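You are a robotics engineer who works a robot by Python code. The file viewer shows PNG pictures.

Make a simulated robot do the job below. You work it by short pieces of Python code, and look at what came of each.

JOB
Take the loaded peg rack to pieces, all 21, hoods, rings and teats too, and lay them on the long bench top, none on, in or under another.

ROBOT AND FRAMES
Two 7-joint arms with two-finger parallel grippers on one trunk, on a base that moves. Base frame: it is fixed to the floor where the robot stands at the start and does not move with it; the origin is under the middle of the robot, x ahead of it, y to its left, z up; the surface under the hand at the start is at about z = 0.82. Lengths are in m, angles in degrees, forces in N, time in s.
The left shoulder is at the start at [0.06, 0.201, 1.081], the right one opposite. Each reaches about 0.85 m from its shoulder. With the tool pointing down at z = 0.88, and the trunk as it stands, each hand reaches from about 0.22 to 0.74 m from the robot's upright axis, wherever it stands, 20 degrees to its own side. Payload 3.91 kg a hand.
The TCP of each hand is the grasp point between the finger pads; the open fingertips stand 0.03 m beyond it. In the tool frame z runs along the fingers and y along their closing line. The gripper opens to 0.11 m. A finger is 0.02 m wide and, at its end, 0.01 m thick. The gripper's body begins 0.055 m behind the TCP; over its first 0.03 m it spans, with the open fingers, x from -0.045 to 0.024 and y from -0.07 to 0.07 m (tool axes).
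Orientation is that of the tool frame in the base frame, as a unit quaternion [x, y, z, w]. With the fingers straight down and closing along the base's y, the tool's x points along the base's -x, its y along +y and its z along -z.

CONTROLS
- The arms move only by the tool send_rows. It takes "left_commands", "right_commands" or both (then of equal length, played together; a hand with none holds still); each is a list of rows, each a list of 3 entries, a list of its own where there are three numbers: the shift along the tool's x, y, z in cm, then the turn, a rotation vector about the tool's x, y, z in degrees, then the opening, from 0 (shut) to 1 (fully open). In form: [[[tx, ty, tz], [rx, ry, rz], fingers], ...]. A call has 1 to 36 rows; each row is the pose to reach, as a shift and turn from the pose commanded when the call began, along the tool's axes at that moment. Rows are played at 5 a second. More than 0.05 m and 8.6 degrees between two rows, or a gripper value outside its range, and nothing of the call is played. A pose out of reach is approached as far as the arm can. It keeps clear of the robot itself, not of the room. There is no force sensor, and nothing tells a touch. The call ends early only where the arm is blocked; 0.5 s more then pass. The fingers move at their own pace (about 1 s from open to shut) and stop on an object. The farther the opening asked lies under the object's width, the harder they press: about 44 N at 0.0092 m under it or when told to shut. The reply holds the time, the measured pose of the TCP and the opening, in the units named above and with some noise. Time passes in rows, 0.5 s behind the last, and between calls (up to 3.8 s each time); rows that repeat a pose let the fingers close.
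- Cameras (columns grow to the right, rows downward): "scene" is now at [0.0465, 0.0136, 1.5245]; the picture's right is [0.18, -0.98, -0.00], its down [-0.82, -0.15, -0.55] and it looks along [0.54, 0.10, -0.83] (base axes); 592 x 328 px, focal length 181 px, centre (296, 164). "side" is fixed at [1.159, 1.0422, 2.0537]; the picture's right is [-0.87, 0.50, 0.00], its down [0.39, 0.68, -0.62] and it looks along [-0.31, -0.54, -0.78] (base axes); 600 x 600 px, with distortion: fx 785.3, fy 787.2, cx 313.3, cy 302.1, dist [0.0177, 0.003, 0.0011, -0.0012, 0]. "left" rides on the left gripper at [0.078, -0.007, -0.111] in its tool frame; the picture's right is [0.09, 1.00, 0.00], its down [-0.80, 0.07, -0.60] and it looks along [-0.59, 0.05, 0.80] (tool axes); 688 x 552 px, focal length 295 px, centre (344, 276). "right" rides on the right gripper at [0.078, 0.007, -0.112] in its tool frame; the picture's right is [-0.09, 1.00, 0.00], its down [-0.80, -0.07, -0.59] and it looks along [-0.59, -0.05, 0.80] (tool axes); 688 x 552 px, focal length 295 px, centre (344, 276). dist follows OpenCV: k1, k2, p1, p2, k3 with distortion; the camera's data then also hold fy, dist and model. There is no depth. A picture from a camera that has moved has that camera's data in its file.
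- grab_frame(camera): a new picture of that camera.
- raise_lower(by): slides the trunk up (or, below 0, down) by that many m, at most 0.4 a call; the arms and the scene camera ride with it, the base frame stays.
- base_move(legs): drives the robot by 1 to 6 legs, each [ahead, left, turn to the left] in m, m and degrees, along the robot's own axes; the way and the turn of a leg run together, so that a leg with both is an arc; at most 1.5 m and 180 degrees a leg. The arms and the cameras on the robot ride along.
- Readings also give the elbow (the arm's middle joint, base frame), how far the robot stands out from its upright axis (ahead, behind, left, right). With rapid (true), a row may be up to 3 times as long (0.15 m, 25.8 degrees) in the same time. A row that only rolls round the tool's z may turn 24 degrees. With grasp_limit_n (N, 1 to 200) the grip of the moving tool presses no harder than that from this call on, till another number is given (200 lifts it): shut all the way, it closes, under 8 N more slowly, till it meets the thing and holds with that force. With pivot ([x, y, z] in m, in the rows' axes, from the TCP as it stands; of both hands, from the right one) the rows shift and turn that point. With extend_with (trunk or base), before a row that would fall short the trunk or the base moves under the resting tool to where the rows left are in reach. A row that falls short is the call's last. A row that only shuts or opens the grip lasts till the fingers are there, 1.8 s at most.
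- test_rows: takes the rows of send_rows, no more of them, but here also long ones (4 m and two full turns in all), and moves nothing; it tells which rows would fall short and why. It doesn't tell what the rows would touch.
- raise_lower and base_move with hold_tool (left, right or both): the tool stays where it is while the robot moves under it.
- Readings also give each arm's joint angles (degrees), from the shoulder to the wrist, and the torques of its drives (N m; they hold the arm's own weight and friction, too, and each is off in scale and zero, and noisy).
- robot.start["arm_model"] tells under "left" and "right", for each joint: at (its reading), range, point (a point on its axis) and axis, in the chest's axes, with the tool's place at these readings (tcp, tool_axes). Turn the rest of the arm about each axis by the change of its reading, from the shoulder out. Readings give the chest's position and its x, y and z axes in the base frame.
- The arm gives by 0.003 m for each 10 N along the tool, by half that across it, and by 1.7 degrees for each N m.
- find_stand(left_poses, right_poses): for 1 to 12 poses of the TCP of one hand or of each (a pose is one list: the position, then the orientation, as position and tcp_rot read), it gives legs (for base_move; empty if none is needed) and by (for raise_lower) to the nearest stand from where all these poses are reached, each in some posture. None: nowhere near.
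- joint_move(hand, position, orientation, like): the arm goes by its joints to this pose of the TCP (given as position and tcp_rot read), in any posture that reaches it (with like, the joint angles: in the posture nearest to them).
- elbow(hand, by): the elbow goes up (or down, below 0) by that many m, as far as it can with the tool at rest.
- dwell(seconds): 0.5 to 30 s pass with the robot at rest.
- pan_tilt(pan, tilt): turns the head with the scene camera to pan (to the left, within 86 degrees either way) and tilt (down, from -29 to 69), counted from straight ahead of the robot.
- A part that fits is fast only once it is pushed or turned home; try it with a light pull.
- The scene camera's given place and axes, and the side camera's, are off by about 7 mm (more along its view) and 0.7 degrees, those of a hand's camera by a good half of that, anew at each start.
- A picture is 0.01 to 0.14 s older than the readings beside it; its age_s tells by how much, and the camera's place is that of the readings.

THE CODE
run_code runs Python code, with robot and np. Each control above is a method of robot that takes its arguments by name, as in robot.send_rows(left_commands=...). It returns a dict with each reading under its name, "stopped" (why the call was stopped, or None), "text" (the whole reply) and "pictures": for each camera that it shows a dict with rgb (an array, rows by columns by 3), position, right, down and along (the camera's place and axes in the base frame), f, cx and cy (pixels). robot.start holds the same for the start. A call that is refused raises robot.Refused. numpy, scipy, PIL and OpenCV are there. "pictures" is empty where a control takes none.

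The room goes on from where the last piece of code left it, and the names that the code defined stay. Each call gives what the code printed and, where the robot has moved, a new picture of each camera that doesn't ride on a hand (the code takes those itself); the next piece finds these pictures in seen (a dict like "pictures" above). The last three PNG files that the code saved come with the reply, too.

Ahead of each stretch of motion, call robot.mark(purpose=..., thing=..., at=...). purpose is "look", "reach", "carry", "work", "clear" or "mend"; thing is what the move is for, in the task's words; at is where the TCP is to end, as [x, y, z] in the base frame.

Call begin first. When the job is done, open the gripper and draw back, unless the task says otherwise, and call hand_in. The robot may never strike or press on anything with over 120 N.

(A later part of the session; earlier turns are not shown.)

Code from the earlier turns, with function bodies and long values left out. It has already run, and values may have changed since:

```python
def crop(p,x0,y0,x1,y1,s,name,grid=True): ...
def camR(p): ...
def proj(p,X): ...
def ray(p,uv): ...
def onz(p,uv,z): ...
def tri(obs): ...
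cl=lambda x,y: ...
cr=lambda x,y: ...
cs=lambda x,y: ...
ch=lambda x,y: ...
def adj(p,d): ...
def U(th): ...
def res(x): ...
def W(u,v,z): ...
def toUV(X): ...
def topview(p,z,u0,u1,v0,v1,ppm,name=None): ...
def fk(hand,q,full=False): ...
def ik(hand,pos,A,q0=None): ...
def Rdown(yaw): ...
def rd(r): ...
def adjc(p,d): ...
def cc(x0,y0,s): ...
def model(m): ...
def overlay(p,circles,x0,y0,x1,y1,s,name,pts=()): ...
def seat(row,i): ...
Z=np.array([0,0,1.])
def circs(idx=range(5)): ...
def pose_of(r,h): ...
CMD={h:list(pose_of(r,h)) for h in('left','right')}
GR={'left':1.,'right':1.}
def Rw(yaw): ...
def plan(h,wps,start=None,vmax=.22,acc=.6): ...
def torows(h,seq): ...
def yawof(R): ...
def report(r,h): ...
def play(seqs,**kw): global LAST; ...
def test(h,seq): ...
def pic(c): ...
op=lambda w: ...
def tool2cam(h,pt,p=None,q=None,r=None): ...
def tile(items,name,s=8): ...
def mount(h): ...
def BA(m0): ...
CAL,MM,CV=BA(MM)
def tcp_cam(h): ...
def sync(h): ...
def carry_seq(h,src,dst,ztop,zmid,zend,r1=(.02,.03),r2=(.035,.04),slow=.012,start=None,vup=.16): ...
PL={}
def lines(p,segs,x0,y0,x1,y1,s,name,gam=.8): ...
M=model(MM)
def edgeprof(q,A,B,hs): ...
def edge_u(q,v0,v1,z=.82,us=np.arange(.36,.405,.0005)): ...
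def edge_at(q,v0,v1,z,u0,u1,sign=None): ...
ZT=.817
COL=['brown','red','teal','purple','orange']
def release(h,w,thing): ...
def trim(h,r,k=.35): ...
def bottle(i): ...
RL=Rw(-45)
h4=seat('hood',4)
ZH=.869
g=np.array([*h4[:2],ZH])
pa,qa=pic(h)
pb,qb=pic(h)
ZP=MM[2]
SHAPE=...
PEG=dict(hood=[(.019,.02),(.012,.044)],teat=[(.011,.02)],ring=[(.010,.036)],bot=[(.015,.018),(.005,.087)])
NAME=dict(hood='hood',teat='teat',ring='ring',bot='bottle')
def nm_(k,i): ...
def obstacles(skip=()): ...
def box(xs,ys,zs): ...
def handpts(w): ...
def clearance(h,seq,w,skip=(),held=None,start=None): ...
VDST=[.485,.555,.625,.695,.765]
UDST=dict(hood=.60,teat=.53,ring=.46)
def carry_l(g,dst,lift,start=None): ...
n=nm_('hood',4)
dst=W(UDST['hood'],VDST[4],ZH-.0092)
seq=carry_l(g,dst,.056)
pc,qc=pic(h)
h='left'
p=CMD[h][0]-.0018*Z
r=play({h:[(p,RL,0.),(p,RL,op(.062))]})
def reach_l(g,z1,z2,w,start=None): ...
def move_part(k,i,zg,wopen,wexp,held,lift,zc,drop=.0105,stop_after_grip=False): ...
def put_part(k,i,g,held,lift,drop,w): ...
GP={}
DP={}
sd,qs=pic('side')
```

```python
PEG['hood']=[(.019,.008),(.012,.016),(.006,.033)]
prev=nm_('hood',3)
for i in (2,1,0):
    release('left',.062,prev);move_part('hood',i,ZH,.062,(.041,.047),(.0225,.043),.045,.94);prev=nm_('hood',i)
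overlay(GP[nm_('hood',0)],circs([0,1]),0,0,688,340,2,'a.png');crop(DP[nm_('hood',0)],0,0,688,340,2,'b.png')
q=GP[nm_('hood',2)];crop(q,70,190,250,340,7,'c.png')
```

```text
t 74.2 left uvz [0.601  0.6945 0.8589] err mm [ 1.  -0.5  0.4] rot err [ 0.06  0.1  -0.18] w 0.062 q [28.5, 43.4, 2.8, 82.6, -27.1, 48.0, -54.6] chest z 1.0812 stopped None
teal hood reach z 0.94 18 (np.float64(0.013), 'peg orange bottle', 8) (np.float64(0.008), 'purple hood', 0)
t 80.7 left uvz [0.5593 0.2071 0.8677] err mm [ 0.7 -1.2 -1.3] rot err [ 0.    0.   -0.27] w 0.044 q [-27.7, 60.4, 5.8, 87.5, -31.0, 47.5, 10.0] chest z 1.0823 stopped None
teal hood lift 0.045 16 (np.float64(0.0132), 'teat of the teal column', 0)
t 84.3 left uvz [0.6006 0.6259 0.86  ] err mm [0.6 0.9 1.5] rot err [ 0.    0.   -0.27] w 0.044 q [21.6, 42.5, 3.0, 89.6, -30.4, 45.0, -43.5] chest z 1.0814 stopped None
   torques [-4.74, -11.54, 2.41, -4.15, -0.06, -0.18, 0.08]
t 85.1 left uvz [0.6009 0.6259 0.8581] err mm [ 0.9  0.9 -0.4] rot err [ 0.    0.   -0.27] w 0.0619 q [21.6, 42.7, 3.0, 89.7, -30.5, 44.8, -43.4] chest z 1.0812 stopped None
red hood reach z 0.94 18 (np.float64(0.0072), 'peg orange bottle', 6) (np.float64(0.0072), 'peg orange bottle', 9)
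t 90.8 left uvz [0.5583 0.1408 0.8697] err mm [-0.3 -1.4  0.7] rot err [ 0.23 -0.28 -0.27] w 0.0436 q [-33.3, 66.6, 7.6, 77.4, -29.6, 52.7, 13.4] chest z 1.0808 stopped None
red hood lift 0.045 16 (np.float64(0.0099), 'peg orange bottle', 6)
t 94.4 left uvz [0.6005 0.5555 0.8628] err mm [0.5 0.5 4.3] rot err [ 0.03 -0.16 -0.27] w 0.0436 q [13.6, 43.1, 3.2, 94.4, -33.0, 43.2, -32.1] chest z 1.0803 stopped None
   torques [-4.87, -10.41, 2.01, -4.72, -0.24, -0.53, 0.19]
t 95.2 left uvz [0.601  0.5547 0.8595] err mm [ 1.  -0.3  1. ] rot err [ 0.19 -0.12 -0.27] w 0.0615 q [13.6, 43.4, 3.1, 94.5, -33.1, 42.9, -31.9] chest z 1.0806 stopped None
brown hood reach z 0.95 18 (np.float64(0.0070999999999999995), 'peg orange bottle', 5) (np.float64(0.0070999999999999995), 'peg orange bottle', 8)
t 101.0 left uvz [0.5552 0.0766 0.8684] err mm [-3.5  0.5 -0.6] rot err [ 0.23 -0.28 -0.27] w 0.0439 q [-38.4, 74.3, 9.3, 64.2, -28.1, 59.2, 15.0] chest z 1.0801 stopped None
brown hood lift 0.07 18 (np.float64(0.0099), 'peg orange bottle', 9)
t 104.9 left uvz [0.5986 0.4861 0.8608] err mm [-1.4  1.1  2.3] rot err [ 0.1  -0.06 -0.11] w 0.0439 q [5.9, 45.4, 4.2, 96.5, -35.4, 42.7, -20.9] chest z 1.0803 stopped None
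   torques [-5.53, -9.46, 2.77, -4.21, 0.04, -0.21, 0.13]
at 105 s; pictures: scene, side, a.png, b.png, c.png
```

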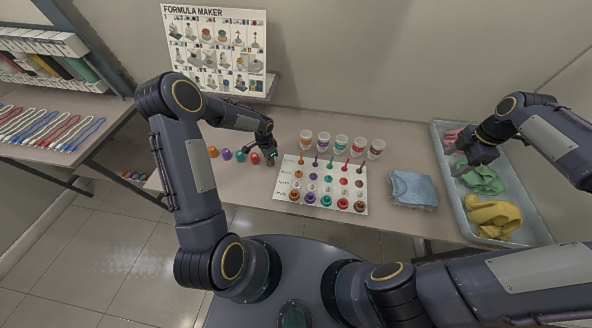

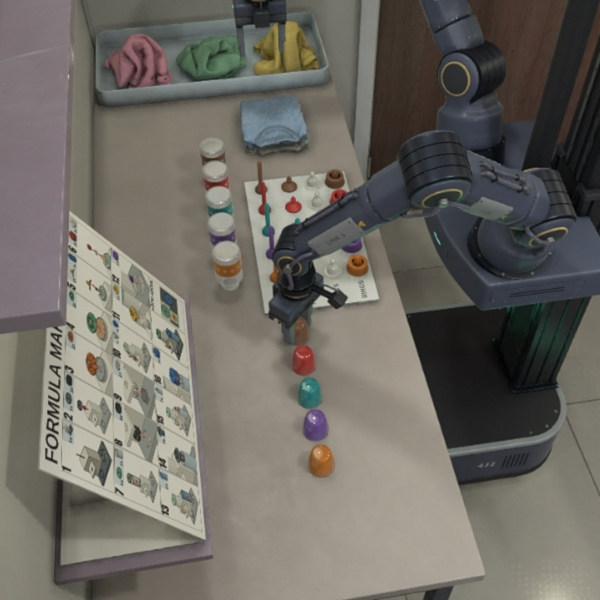

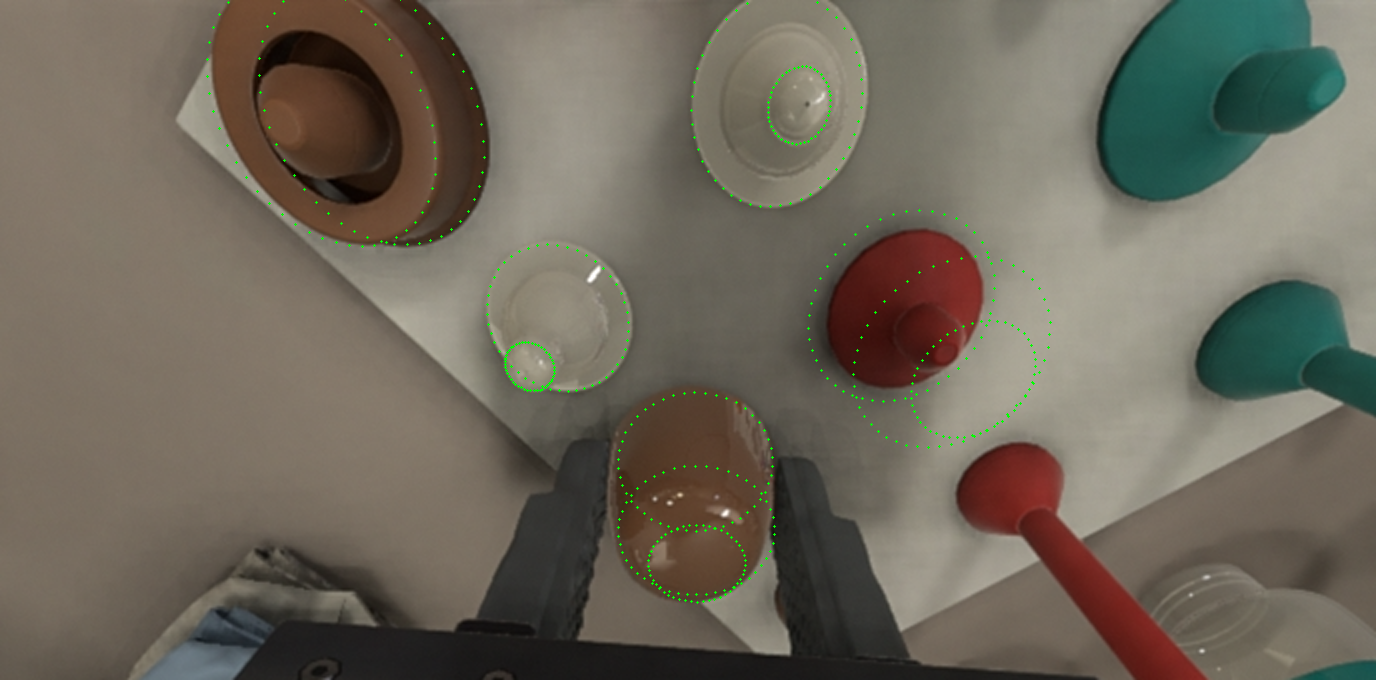

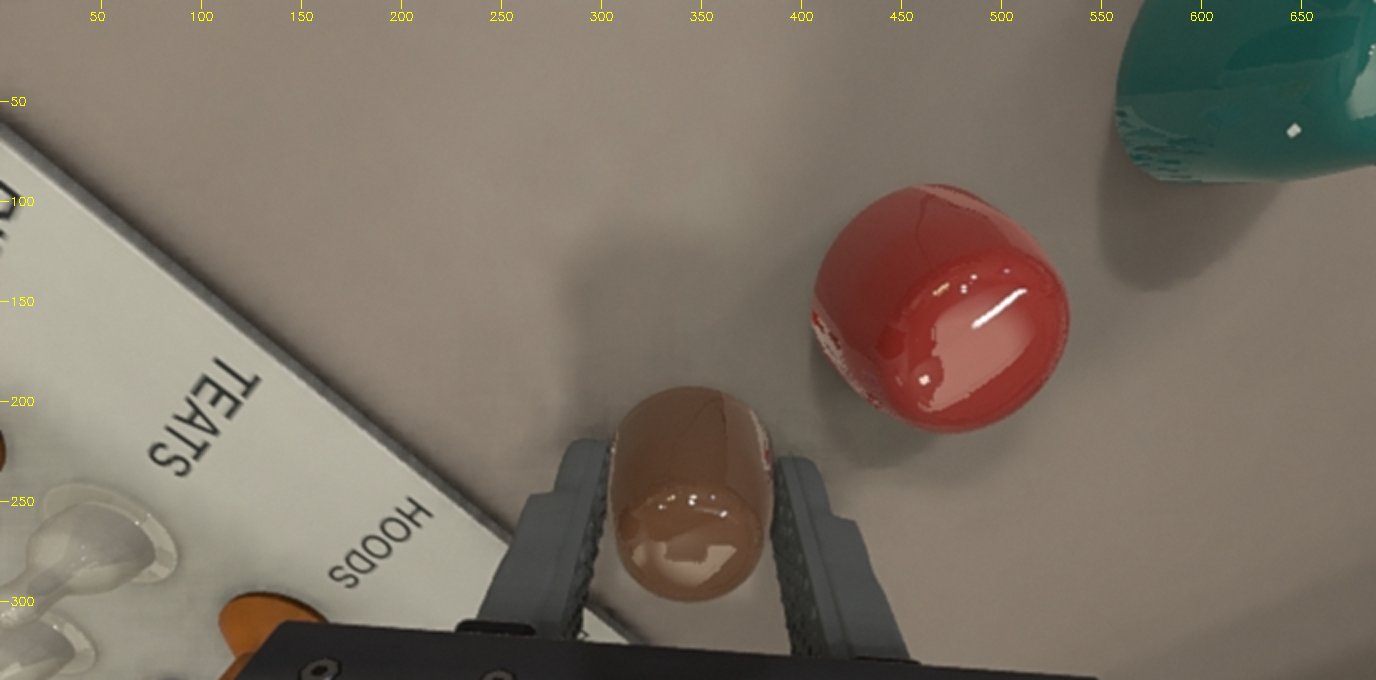

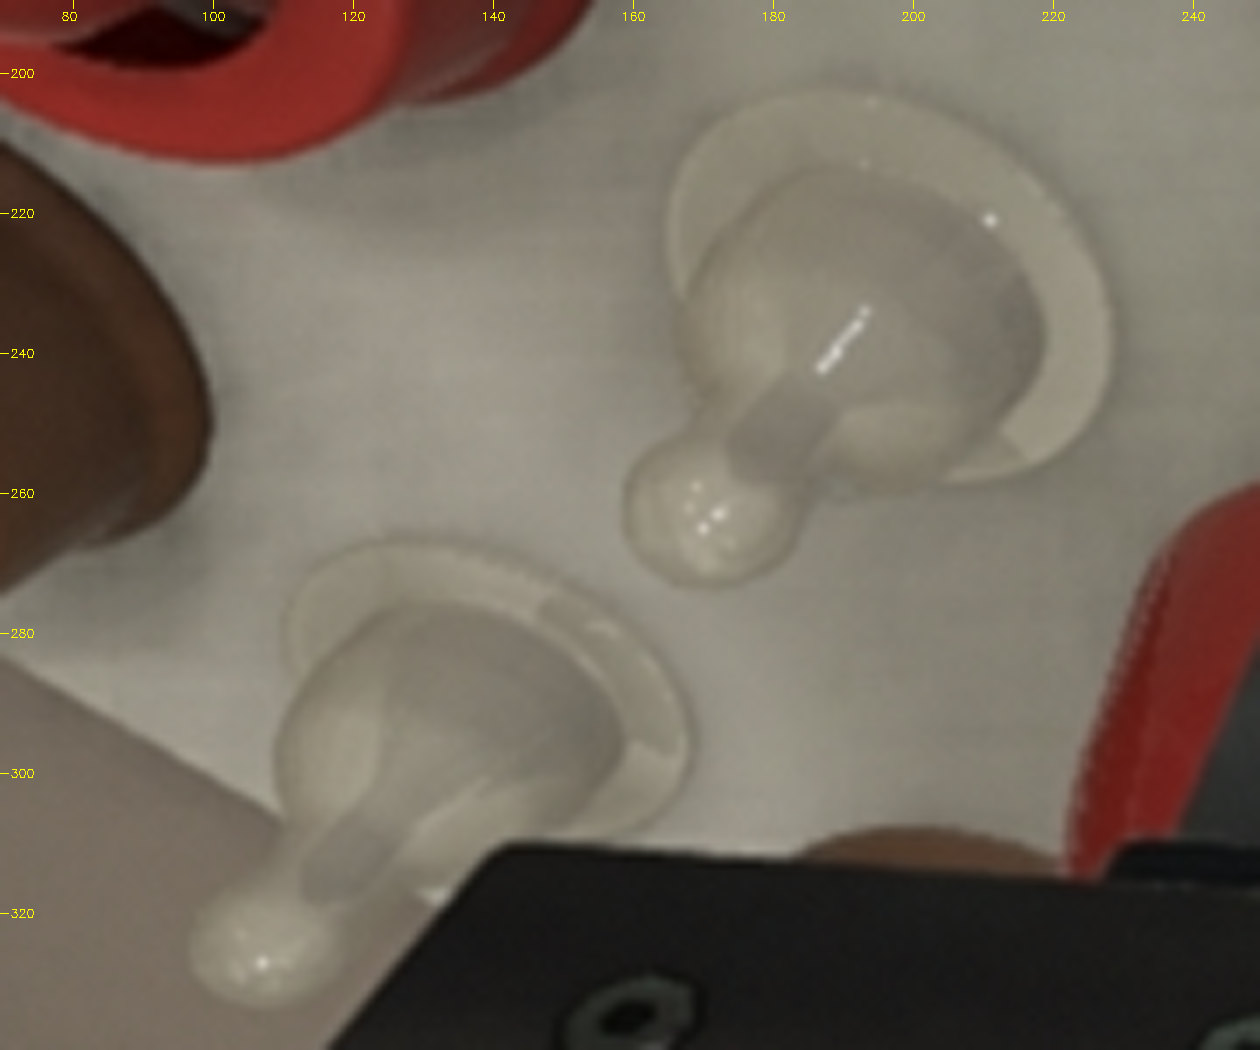

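```python
overlay(q,[(seat('teat',i)+hh*Z,rr) for i in(0,1) for hh,rr in[(.002,.0175),(.003,.012),(.011,.0115),(.0335,.005)]],70,190,250,340,7,'c.png')
PEG['teat']=[(.011,.008),(.007,.016),(.003,.029)]
for k,zg,ws in[('teat',.862,(.036,.04,.044)),('ring',.863,(.056,.06))]:
  for w in ws:
    print(k,w,[clearance('left',[(np.array([*seat(k,i)[:2],zg]),RL,0)],w,[nm_(k,j) for j in range(i,5)]+['peg '+nm_(k,i)]+([nm_('teat',j) for j in range(5)] if k=='ring' else []),start=np.array([*seat(k,i)[:2],zg+.05]))[:2] for i in(4,2,0)])
```

```text
teat 0.036 [(np.float64(0.0053), 'orange ring'), (np.float64(0.0053), 'teal ring'), (np.float64(0.0053), 'brown ring')]
teat 0.04 [(np.float64(0.0050999999999999995), 'orange ring'), (np.float64(0.0050999999999999995), 'teal ring'), (np.float64(0.0050999999999999995), 'brown ring')]
teat 0.044 [(np.float64(0.0047), 'orange ring'), (np.float64(0.0047), 'teal ring'), (np.float64(0.0047), 'brown ring')]
ring 0.056 [(np.float64(0.015099999999999999), 'purple ring'), (np.float64(0.015099999999999999), 'red ring'), (np.float64(0.0159), 'peg teat of the brown column')]
ring 0.06 [(np.float64(0.0147), 'purple ring'), (np.float64(0.0147), 'red ring'), (np.float64(0.0159), 'peg teat of the brown column')]
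at 105 s; pictures: c.png
```

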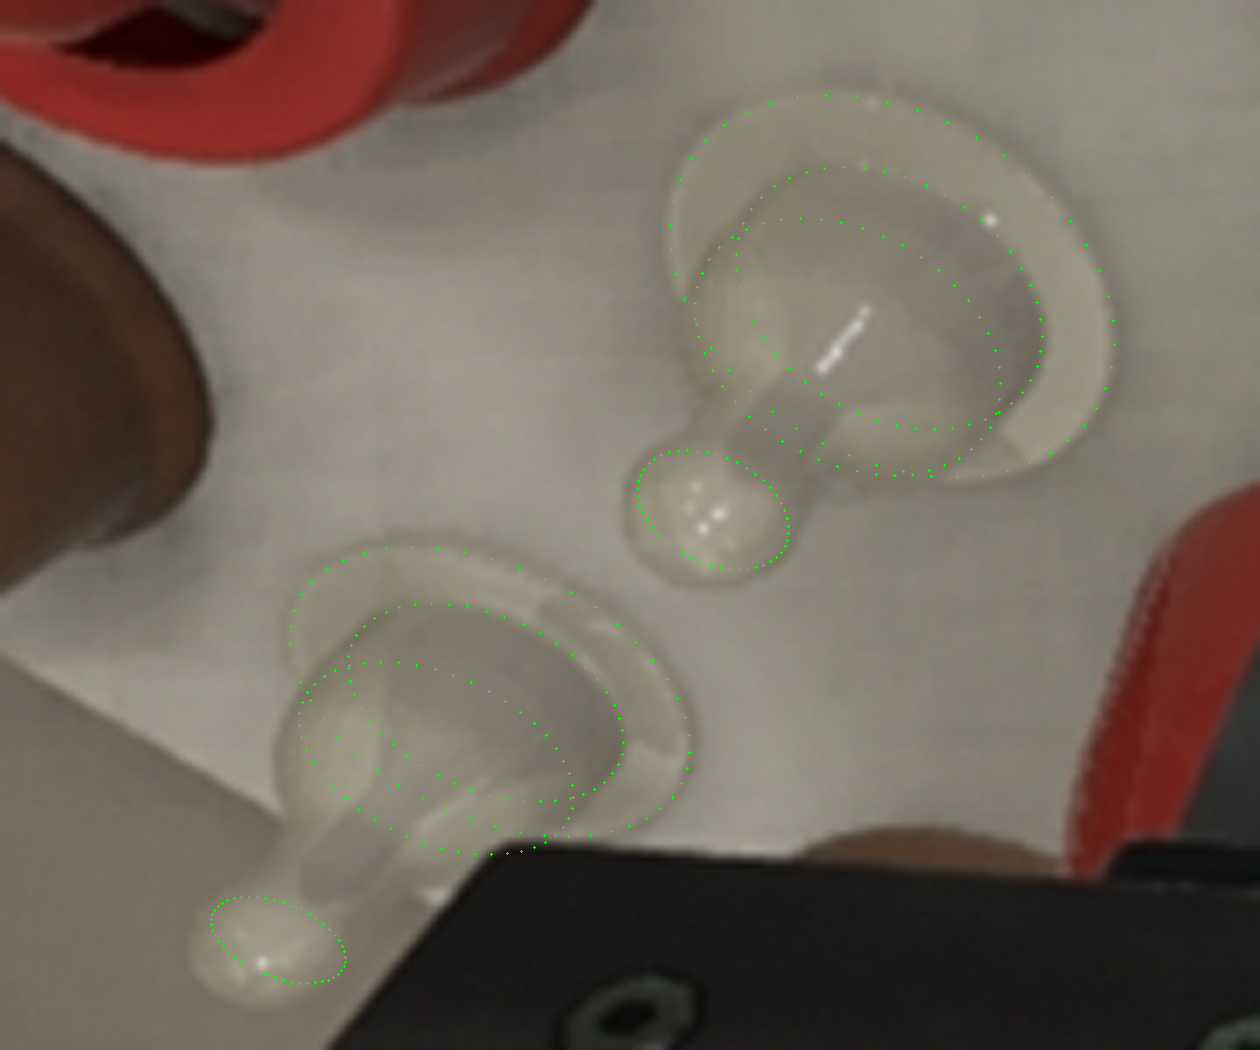

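```python
def reach_l(g,z1,z2,w,start=None):
    p0=CMD['left'][0] if start is None else start[0]
    return plan('left',[dict(p=[*p0[:2],z1],r=(.03,.06),v=.18),dict(p=[*g[:2],z2],R=RL,r=(.07,.03),v=.24,g=op(w)),dict(p=g+.012*Z,v=.14),dict(p=g,v=.05)],start=start)
release('left',.062,nm_('hood',0))
RL=Rw(-30);ZTE=.8627
for k,zg,w in[('teat',ZTE,.04),('ring',.863,.056)]:
    print(k,w,[clearance('left',[(np.array([*seat(k,i)[:2],zg]),RL,0)],w,[nm_(k,j) for j in range(i,5)]+['peg '+nm_(k,i)]+([nm_('teat',j) for j in range(5)] if k=='ring' else []),start=np.array([*seat(k,i)[:2],zg+.05]))[:2] for i in(4,2,0)])
h='left';n=nm_('teat',4);g=np.array([*seat('teat',4)[:2],ZTE])
seq=reach_l(g,.945,.94,.04);print(len(seq),clearance(h,seq,.062,[n,'peg '+n]),clearance(h,seq[3:],.04,start=seq[2][0]));test(h,seq)
for p,R,gg in seq: print(np.round(toUV(p),3),round(yawof(R)),gg)
```

```text
t 105.7 left uvz [0.6008 0.4846 0.8581] err mm [ 0.8 -0.4 -0.4] rot err [ 0.25 -0.03 -0.27] w 0.0617 q [5.8, 45.6, 4.1, 96.5, -35.5, 42.6, -20.8] chest z 1.0801 stopped None
teat 0.04 [(np.float64(0.0124), 'orange ring'), (np.float64(0.0124), 'teal ring'), (np.float64(0.0124), 'brown ring')]
ring 0.056 [(np.float64(0.0052), 'purple ring'), (np.float64(0.0052), 'red ring'), (np.float64(0.015300000000000001), 'peg red ring')]
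12 (np.float64(0.008), 'brown hood', 0) (np.float64(0.004200000000000001), 'teat of the orange column', 8)
12 rows; every row is in reach
[0.6   0.485 0.869] -45 0.564
[0.6   0.485 0.898] -45 0.564
[0.599 0.483 0.926] -45 0.564
[0.585 0.462 0.941] -43 0.364
[0.561 0.426 0.943] -39 0.364
[0.537 0.39  0.941] -35 0.364
[0.519 0.361 0.936] -31 0.364
[0.507 0.343 0.922] -30 0.364
[0.505 0.341 0.897] -30 0.364
[0.505 0.341 0.878] -30 0.364
[0.505 0.341 0.868] -30 0.364
[0.505 0.341 0.863] -30 0.364
at 106 s; pictures: scene, side
```

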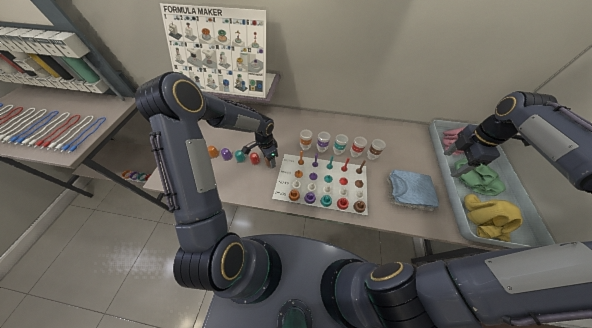

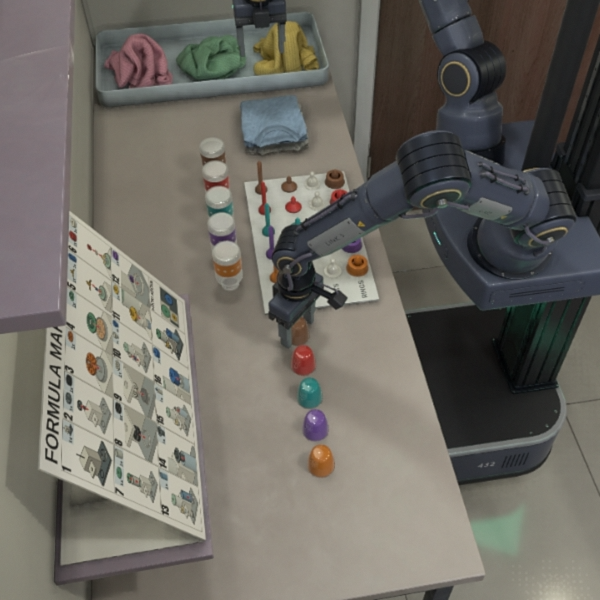

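```python
robot.mark(purpose='reach',thing=n,at=g.tolist())
r=play({h:seq+[(g,RL,0.)]},grasp_limit_n=10);print(toUV(tcp_cam(h)[0]-g)*1e3,r[h+'_joint torques'])
pa,qa=pic(h);w=r[h+'_gripper_width'];assert .018<w<.028
robot.mark(purpose='work',thing=n+', pull off its peg',at=(g+.012*Z).tolist())
r=play({h:plan(h,[dict(p=g+.012*Z,v=.04)])});print(toUV(tcp_cam(h)[0]-CMD[h][0])*1e3,r[h+'_joint torques'])
pb,qb=pic(h)
PROF=dict(ring=[(0,.0225),(.021,.0195)],teat=[(.001,.0175),(.0335,.005)],hood=[(0,.018)])
overlay(qa,circs([3,4]),100,60,540,340,3,'a.png',[M['FL'],M['NL']]);overlay(qb,circs([3,4]),100,60,540,340,3,'b.png',[M['FL'],M['NL']])
```

```text
t 110.3 left uvz [0.5042 0.3406 0.8628] err mm [-1.  -0.1  0.1] rot err [ 0.31  0.11 -0.18] w 0.0229 q [-18.9, 45.9, -0.2, 112.5, -35.7, 33.7, 20.7] chest z 1.0802 stopped None
[ 0.15163361 -0.45973976  0.33514654] [-5.26, -9.7, 2.41, -3.62, 0.0, 0.0, 0.17]
t 111.1 left uvz [0.5039 0.3409 0.8754] err mm [-1.3  0.2  0.7] rot err [ 0.31  0.11 -0.18] w 0.0229 q [-18.9, 44.1, 0.6, 112.6, -34.8, 35.5, 19.9] chest z 1.0802 stopped None
[0.21414719 1.04745304 0.33859776] [-4.79, -10.29, 2.66, -4.35, -0.02, 0.04, 0.09]
at 111 s; pictures: scene, side, a.png, b.png
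```

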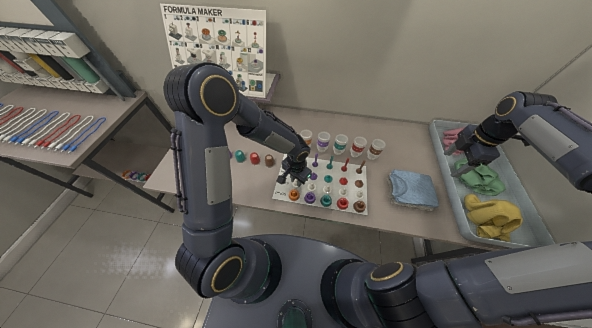

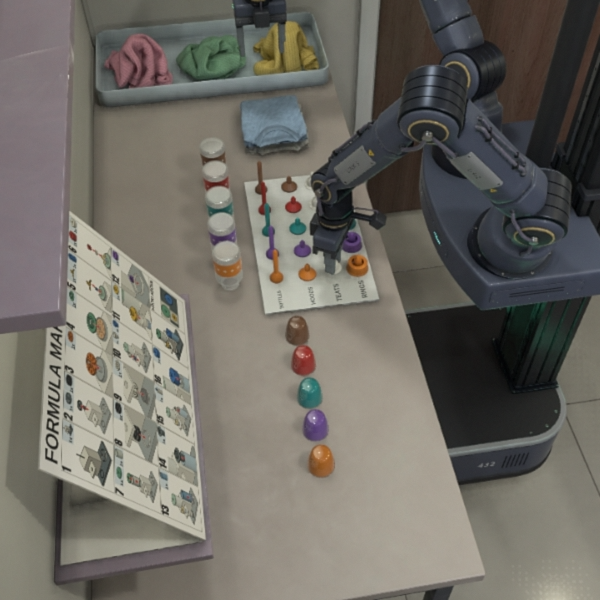

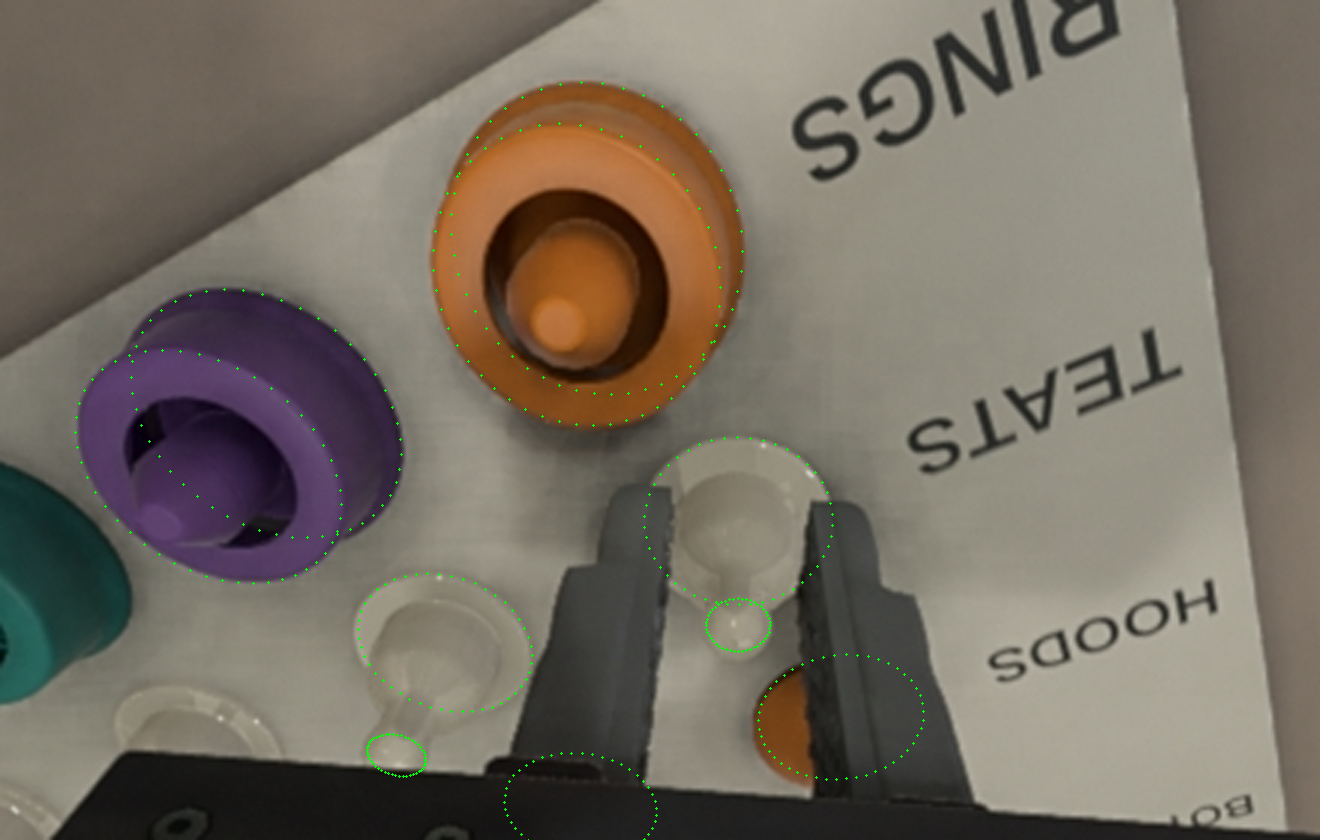

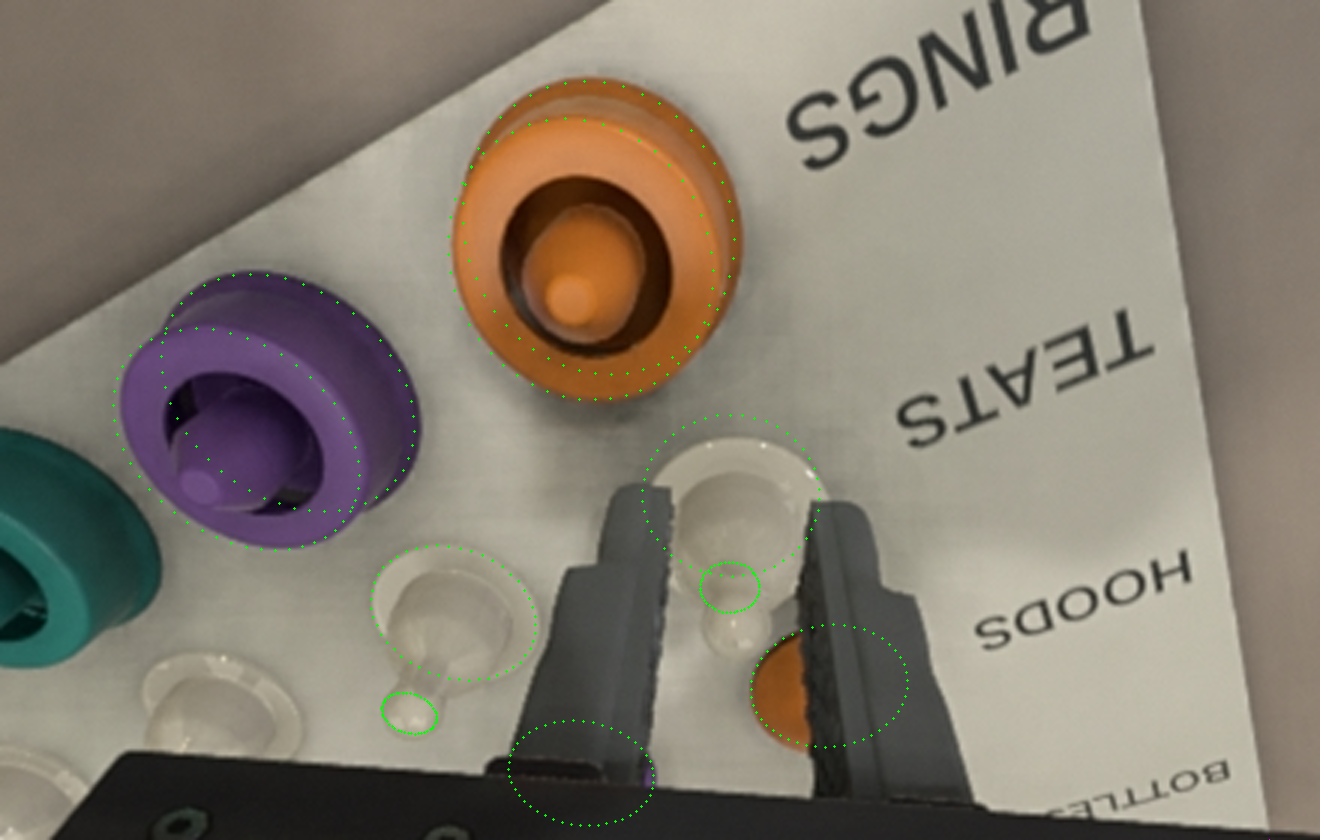

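```python
HT=(.0178,.0366)
put_part('teat',4,g,HT,.042,.0098,w)
release('left',.04,nm_('teat',4))
def move_part(k,i,zg,wopen,wexp,held,lift,zc,drop=.0098,stop_after_grip=False):
    h='left';n=nm_(k,i);g=np.array([*seat(k,i)[:2],zg]);wmax=max(wopen,GR[h]*.11)
    for z in np.arange(zc,zc+.06,.005):
        seq=reach_l(g,z,z,wopen);c=clearance(h,seq[3:-3],wmax,[n],start=seq[2][0])
        if c[0]>=.010: break
    print(n,'reach z',round(z,3),len(seq),c,clearance(h,seq,wopen));assert c[0]>=.005
    robot.mark(purpose='reach',thing=n,at=g.tolist())
    r=play({h:seq+[(g,RL,0.)]});w=r[h+'_gripper_width'];pg,qg=pic(h);GP[n]=qg
    assert wexp[0]<w<wexp[1],w
    if stop_after_grip: return g,w
    put_part(k,i,g,held,lift,drop,w)
move_part('teat',3,ZTE,.04,(.02,.026),HT,.042,.925)
overlay(GP[nm_('teat',3)],circs([2,3,4]),100,0,688,340,2,'a.png');crop(DP[nm_('teat',3)],100,0,688,340,2,'b.png')
```

```text
teat of the orange column lift 0.042 16 (np.float64(0.0135), 'orange ring', 0)
t 114.6 left uvz [0.5309 0.7672 0.8557] err mm [0.9 2.2 2.8] rot err [ 0.21 -0.1  -0.18] w 0.0229 q [38.8, 38.2, 0.7, 87.5, -23.4, 43.8, -53.0] chest z 1.0801 stopped None
   torques [-3.76, -11.2, 1.87, -4.98, -0.06, -0.28, 0.09]
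t 116.0 left uvz [0.5303 0.7653 0.8537] err mm [0.3 0.3 0.8] rot err [ 0.1  -0.05 -0.28] w 0.0399 q [38.7, 38.3, 0.6, 87.7, -23.5, 43.5, -52.8] chest z 1.08 stopped None
teat of the purple column reach z 0.925 17 (np.float64(0.024), 'peg teat of the purple column', 10) (np.float64(0.004200000000000001), 'teat of the purple column', 16)
t 121.5 left uvz [0.506  0.2726 0.8631] err mm [ 0.8 -1.9  0.4] rot err [ 0.2   0.16 -0.18] w 0.0227 q [-25.5, 51.4, 2.9, 106.3, -34.5, 37.2, 27.7] chest z 1.0821 stopped None
teat of the purple column lift 0.042 16 (np.float64(0.0115), 'purple ring', 0)
t 125.0 left uvz [0.531  0.6954 0.855 ] err mm [1.  0.4 2.1] rot err [ 0.2   0.16 -0.18] w 0.0227 q [30.6, 36.2, -0.9, 97.1, -26.9, 39.2, -41.5] chest z 1.0818 stopped None
   torques [-4.19, -8.36, 1.24, -3.95, -0.15, -0.31, 0.26]
at 125 s; pictures: scene, side, a.png, b.png
```

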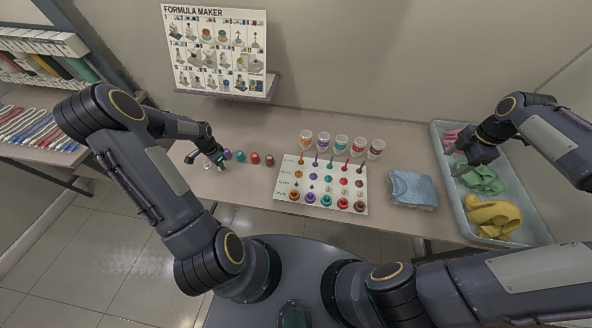

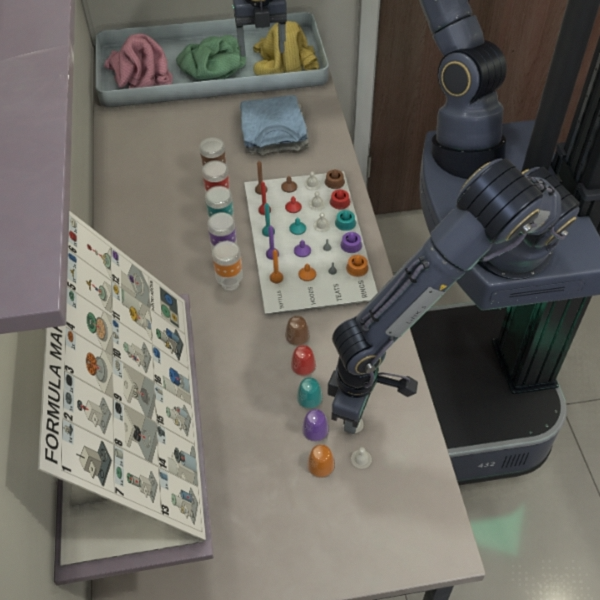

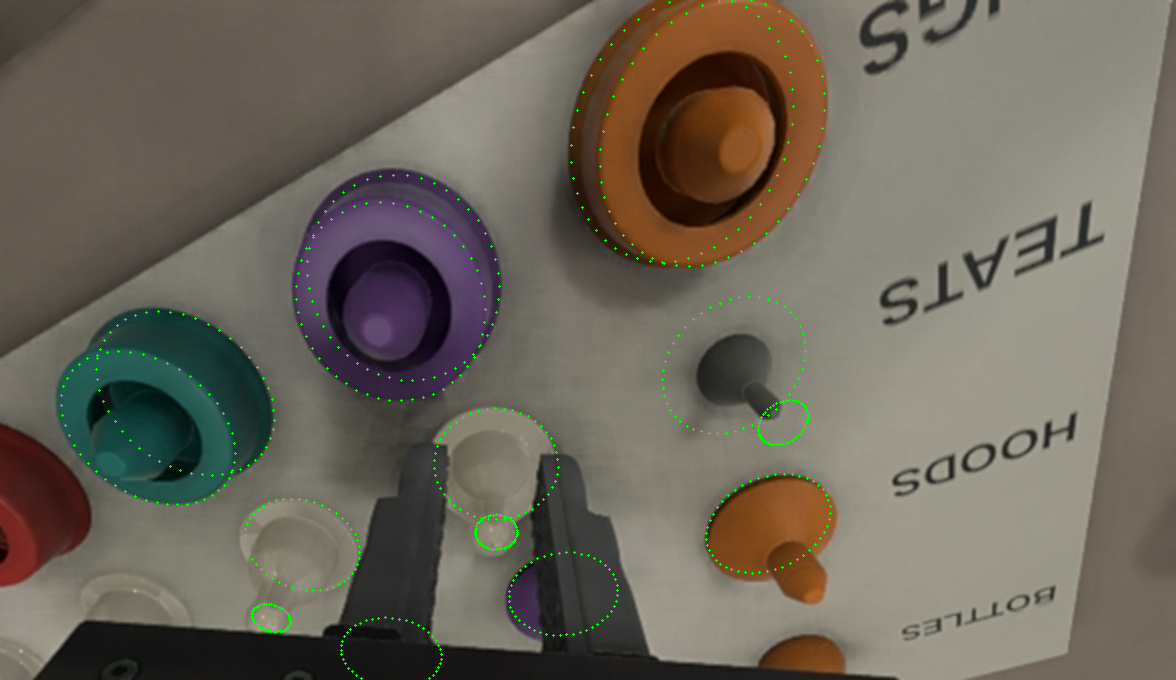

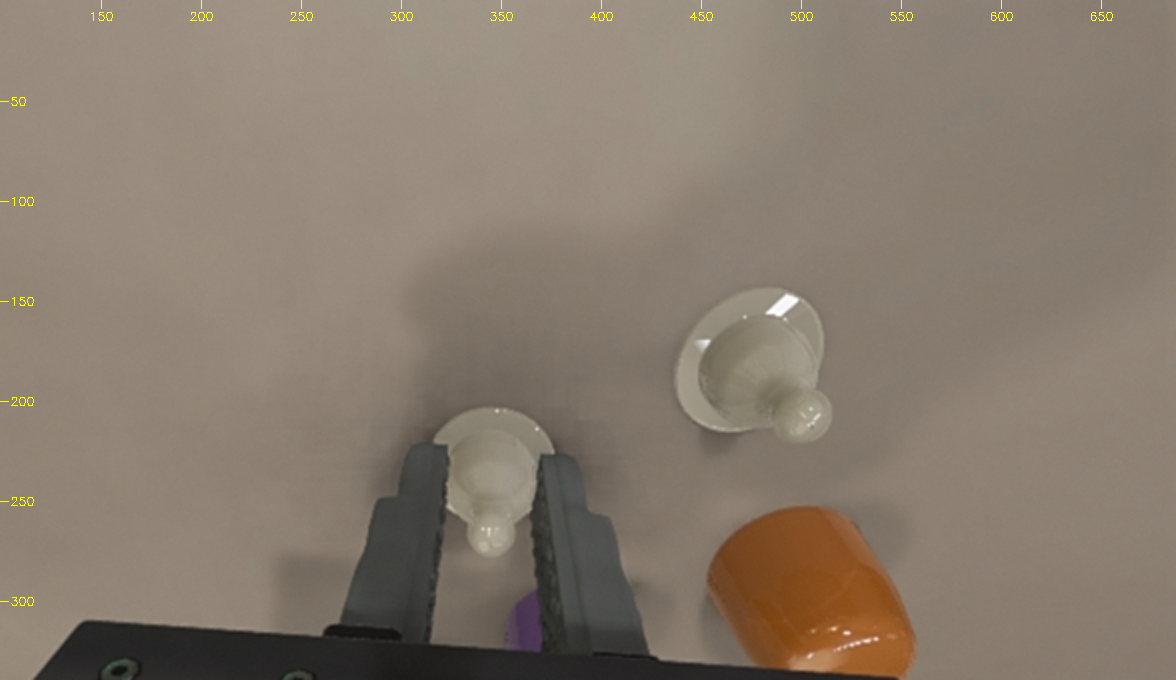

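```python
prev=nm_('teat',3)
for i in (2,1,0):
    release('left',.04,prev);move_part('teat',i,ZTE,.04,(.02,.026),HT,.042,.925,drop=.0095);prev=nm_('teat',i)
overlay(GP[nm_('teat',0)],circs([0,1,2]),100,0,688,340,2,'a.png');crop(DP[nm_('teat',0)],0,0,688,340,2,'b.png')
```

```text
t 125.8 left uvz [0.5306 0.6958 0.8517] err mm [ 0.6  0.8 -1.2] rot err [ 0.2   0.16 -0.18] w 0.0397 q [30.6, 36.5, -1.0, 97.2, -27.1, 38.8, -41.3] chest z 1.0807 stopped None
teat of the teal column reach z 0.925 17 (np.float64(0.023899999999999998), 'peg teat of the teal column', 10) (np.float64(0.004200000000000001), 'teat of the teal column', 16)
t 131.1 left uvz [0.5043 0.2071 0.8639] err mm [-1.  -1.2  1.2] rot err [ 0.21 -0.1  -0.13] w 0.0229 q [-32.0, 57.2, 4.6, 98.2, -32.0, 41.2, 32.0] chest z 1.0802 stopped None
teat of the teal column lift 0.042 16 (np.float64(0.0115), 'teal ring', 0)
t 134.6 left uvz [0.5303 0.6255 0.8554] err mm [0.3 0.5 2.2] rot err [ 0.15  0.05 -0.28] w 0.0229 q [22.2, 35.4, -1.0, 104.9, -31.8, 35.8, -27.7] chest z 1.081 stopped None
   torques [-4.73, -11.63, 2.27, -5.07, -0.03, -0.06, 0.09]
t 135.2 left uvz [0.5302 0.6254 0.8538] err mm [0.2 0.4 0.6] rot err [ 0.15  0.05 -0.28] w 0.0401 q [22.2, 35.5, -1.0, 104.9, -31.9, 35.7, -27.7] chest z 1.0809 stopped None
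teat of the red column reach z 0.925 17 (np.float64(0.023600000000000003), 'peg teat of the red column', 10) (np.float64(0.004200000000000001), 'teat of the red column', 16)
t 141.0 left uvz [0.5023 0.1426 0.8637] err mm [-2.9  0.4  1. ] rot err [-0.05 -0.1  -0.18] w 0.0232 q [-36.5, 63.5, 7.7, 88.5, -31.2, 46.3, 35.9] chest z 1.0802 stopped None
teat of the red column lift 0.042 16 (np.float64(0.0115), 'red ring', 0)
t 144.5 left uvz [0.5299 0.5548 0.8554] err mm [-0.1 -0.2  2.2] rot err [ 0.05 -0.15 -0.18] w 0.0232 q [13.7, 36.7, -0.3, 109.9, -36.5, 33.7, -13.4] chest z 1.0814 stopped None
   torques [-5.07, -7.87, 1.98, -3.27, 0.0, -0.31, 0.21]
t 145.5 left uvz [0.5292 0.5553 0.8522] err mm [-0.8  0.3 -1. ] rot err [ 0.05 -0.15 -0.18] w 0.0402 q [13.6, 37.0, -0.5, 110.0, -36.7, 33.4, -13.1] chest z 1.0812 stopped None
teat of the brown column reach z 0.925 17 (np.float64(0.0235), 'peg teat of the brown column', 10) (np.float64(0.004200000000000001), 'teat of the brown column', 16)
t 151.2 left uvz [0.5025 0.0761 0.8646] err mm [-2.7  0.   1.9] rot err [ 0.15  0.05 -0.18] w 0.0228 q [-40.9, 71.0, 10.3, 75.1, -30.0, 53.4, 37.5] chest z 1.0821 stopped None
teat of the brown column lift 0.042 16 (np.float64(0.0115), 'brown ring', 0)
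t 154.6 left uvz [0.5314 0.4862 0.8569] err mm [1.4 1.2 3.7] rot err [ 0.15  0.05 -0.18] w 0.0229 q [4.0, 39.4, 0.3, 111.9, -38.8, 33.7, -0.4] chest z 1.0815 stopped None
   torques [-5.24, -8.03, 1.8, -3.77, -0.14, -0.38, 0.18]
at 155 s; pictures: scene, side, a.png, b.png
```

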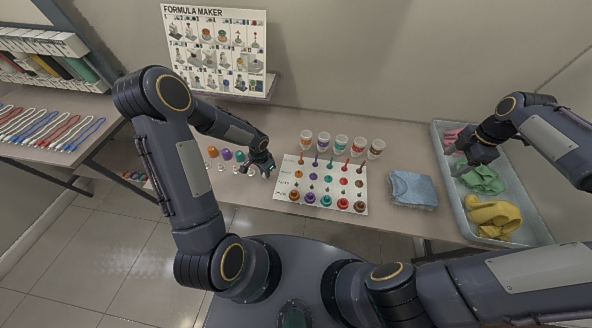

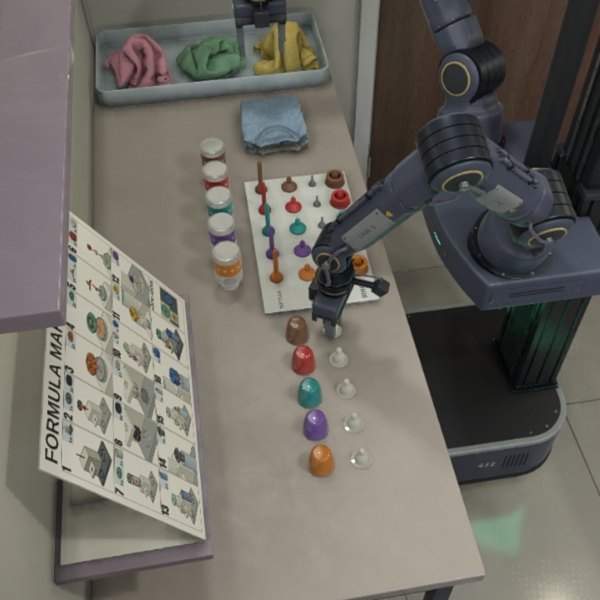

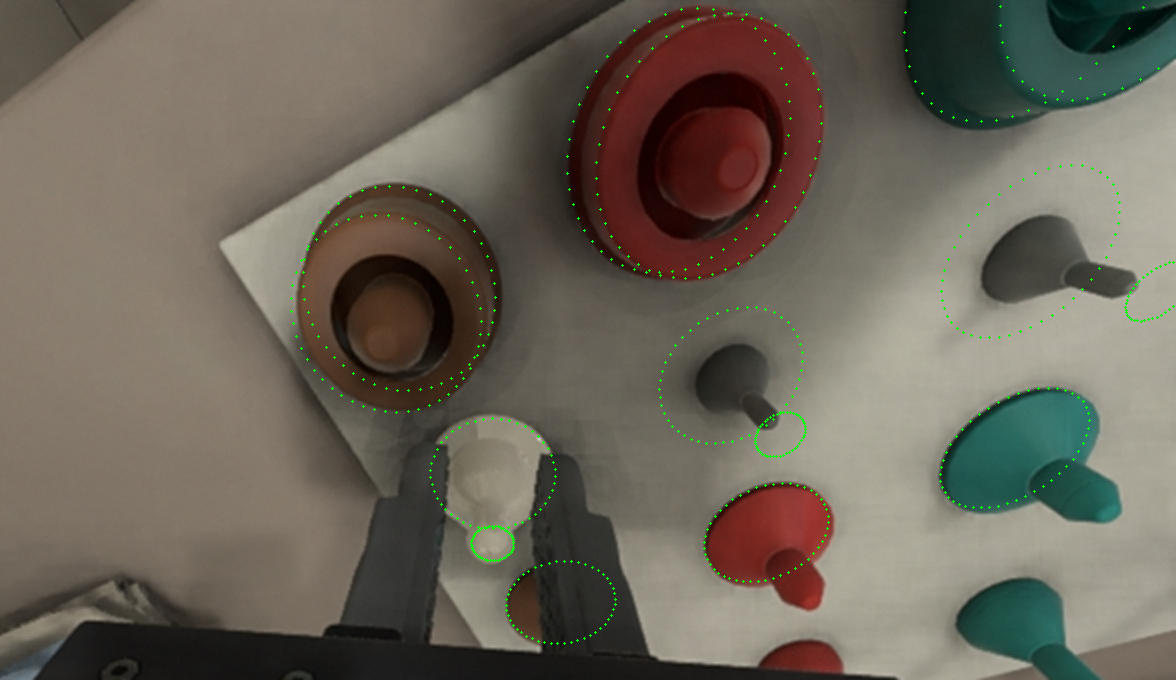

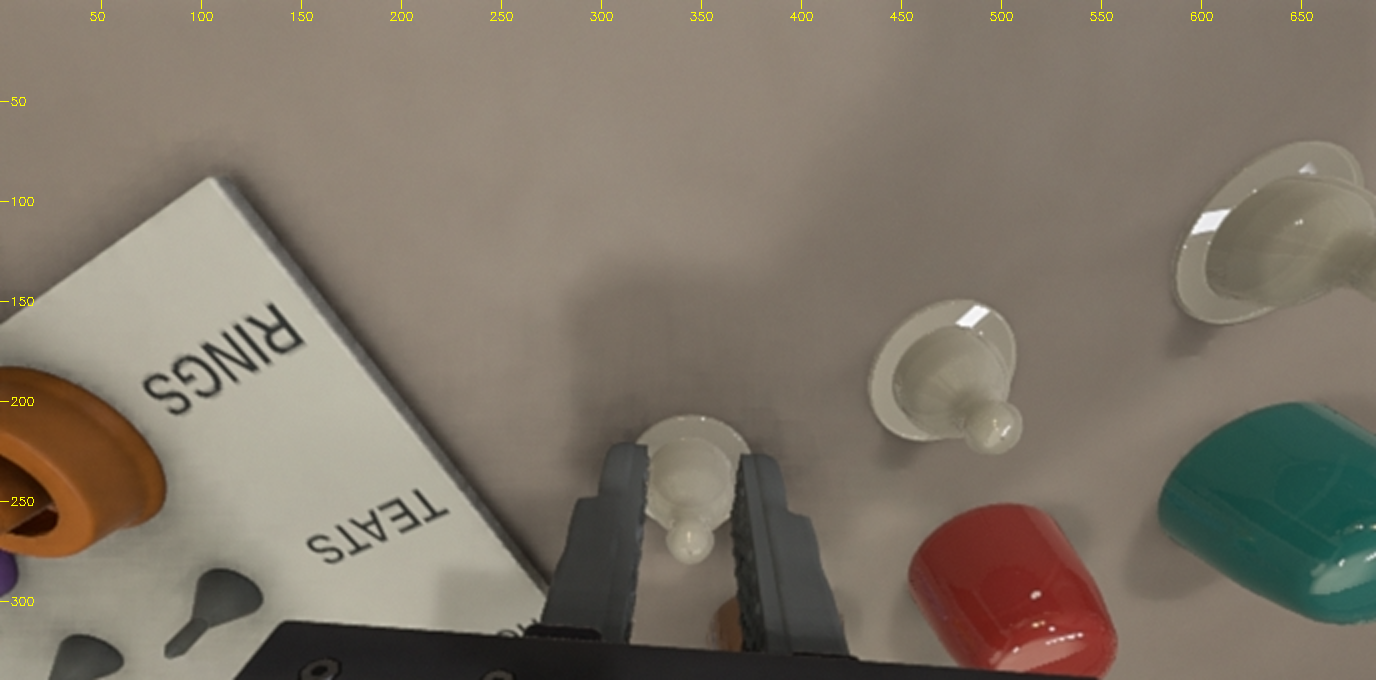

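```python
release('left',.04,nm_('teat',0))
RL=Rw(-45);ZR=.8635;HR=(.023,.0374);h='left';n=nm_('ring',4)
g,w=move_part('ring',4,ZR,.058,(.037,.046),HR,.048,.93,stop_after_grip=True)
robot.mark(purpose='work',thing=n+', pull off its peg',at=(g+.012*Z).tolist())
r=play({h:plan(h,[dict(p=g+.012*Z,v=.04)])});print(toUV(tcp_cam(h)[0]-CMD[h][0])*1e3,r[h+'_joint torques'])
pb,qb=pic(h)
PROF=dict(ring=[(0,.0225),(.021,.0195)],teat=[(0,.009)],hood=[(0,.018)])
overlay(GP[n],circs([3,4]),100,60,540,340,3,'a.png',[M['FL'],M['NL']]);overlay(qb,circs([3,4]),100,60,540,340,3,'b.png',[M['FL'],M['NL']])
```

```text
t 155.4 left uvz [0.5302 0.4863 0.8527] err mm [ 0.2  1.3 -0.5] rot err [ 0.35  0.21 -0.18] w 0.04 q [3.9, 39.6, 0.2, 111.9, -38.9, 33.5, -0.3] chest z 1.0814 stopped None
orange ring reach z 0.93 11 (np.float64(0.0201), 'peg orange ring', 4) (np.float64(0.006900000000000001), 'orange ring', 10)
t 159.7 left uvz [0.4545 0.3421 0.8629] err mm [ 1.4  1.5 -0.6] rot err [-0.06 -0.1  -0.18] w 0.0434 q [-18.1, 42.9, 4.2, 122.6, -46.5, 30.4, 19.8] chest z 1.0821 stopped None
t 160.5 left uvz [0.4534 0.342  0.8746] err mm [ 0.4  1.3 -0.9] rot err [-0.16 -0.03 -0.18] w 0.0433 q [-17.5, 40.9, 5.7, 122.6, -44.8, 32.6, 18.3] chest z 1.0821 stopped None
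[ 1.13882959  0.33827377 -0.98264161] [-4.66, -9.09, 2.71, -3.99, -0.02, 0.02, 0.11]
at 160 s; pictures: scene, side, a.png, b.png
```

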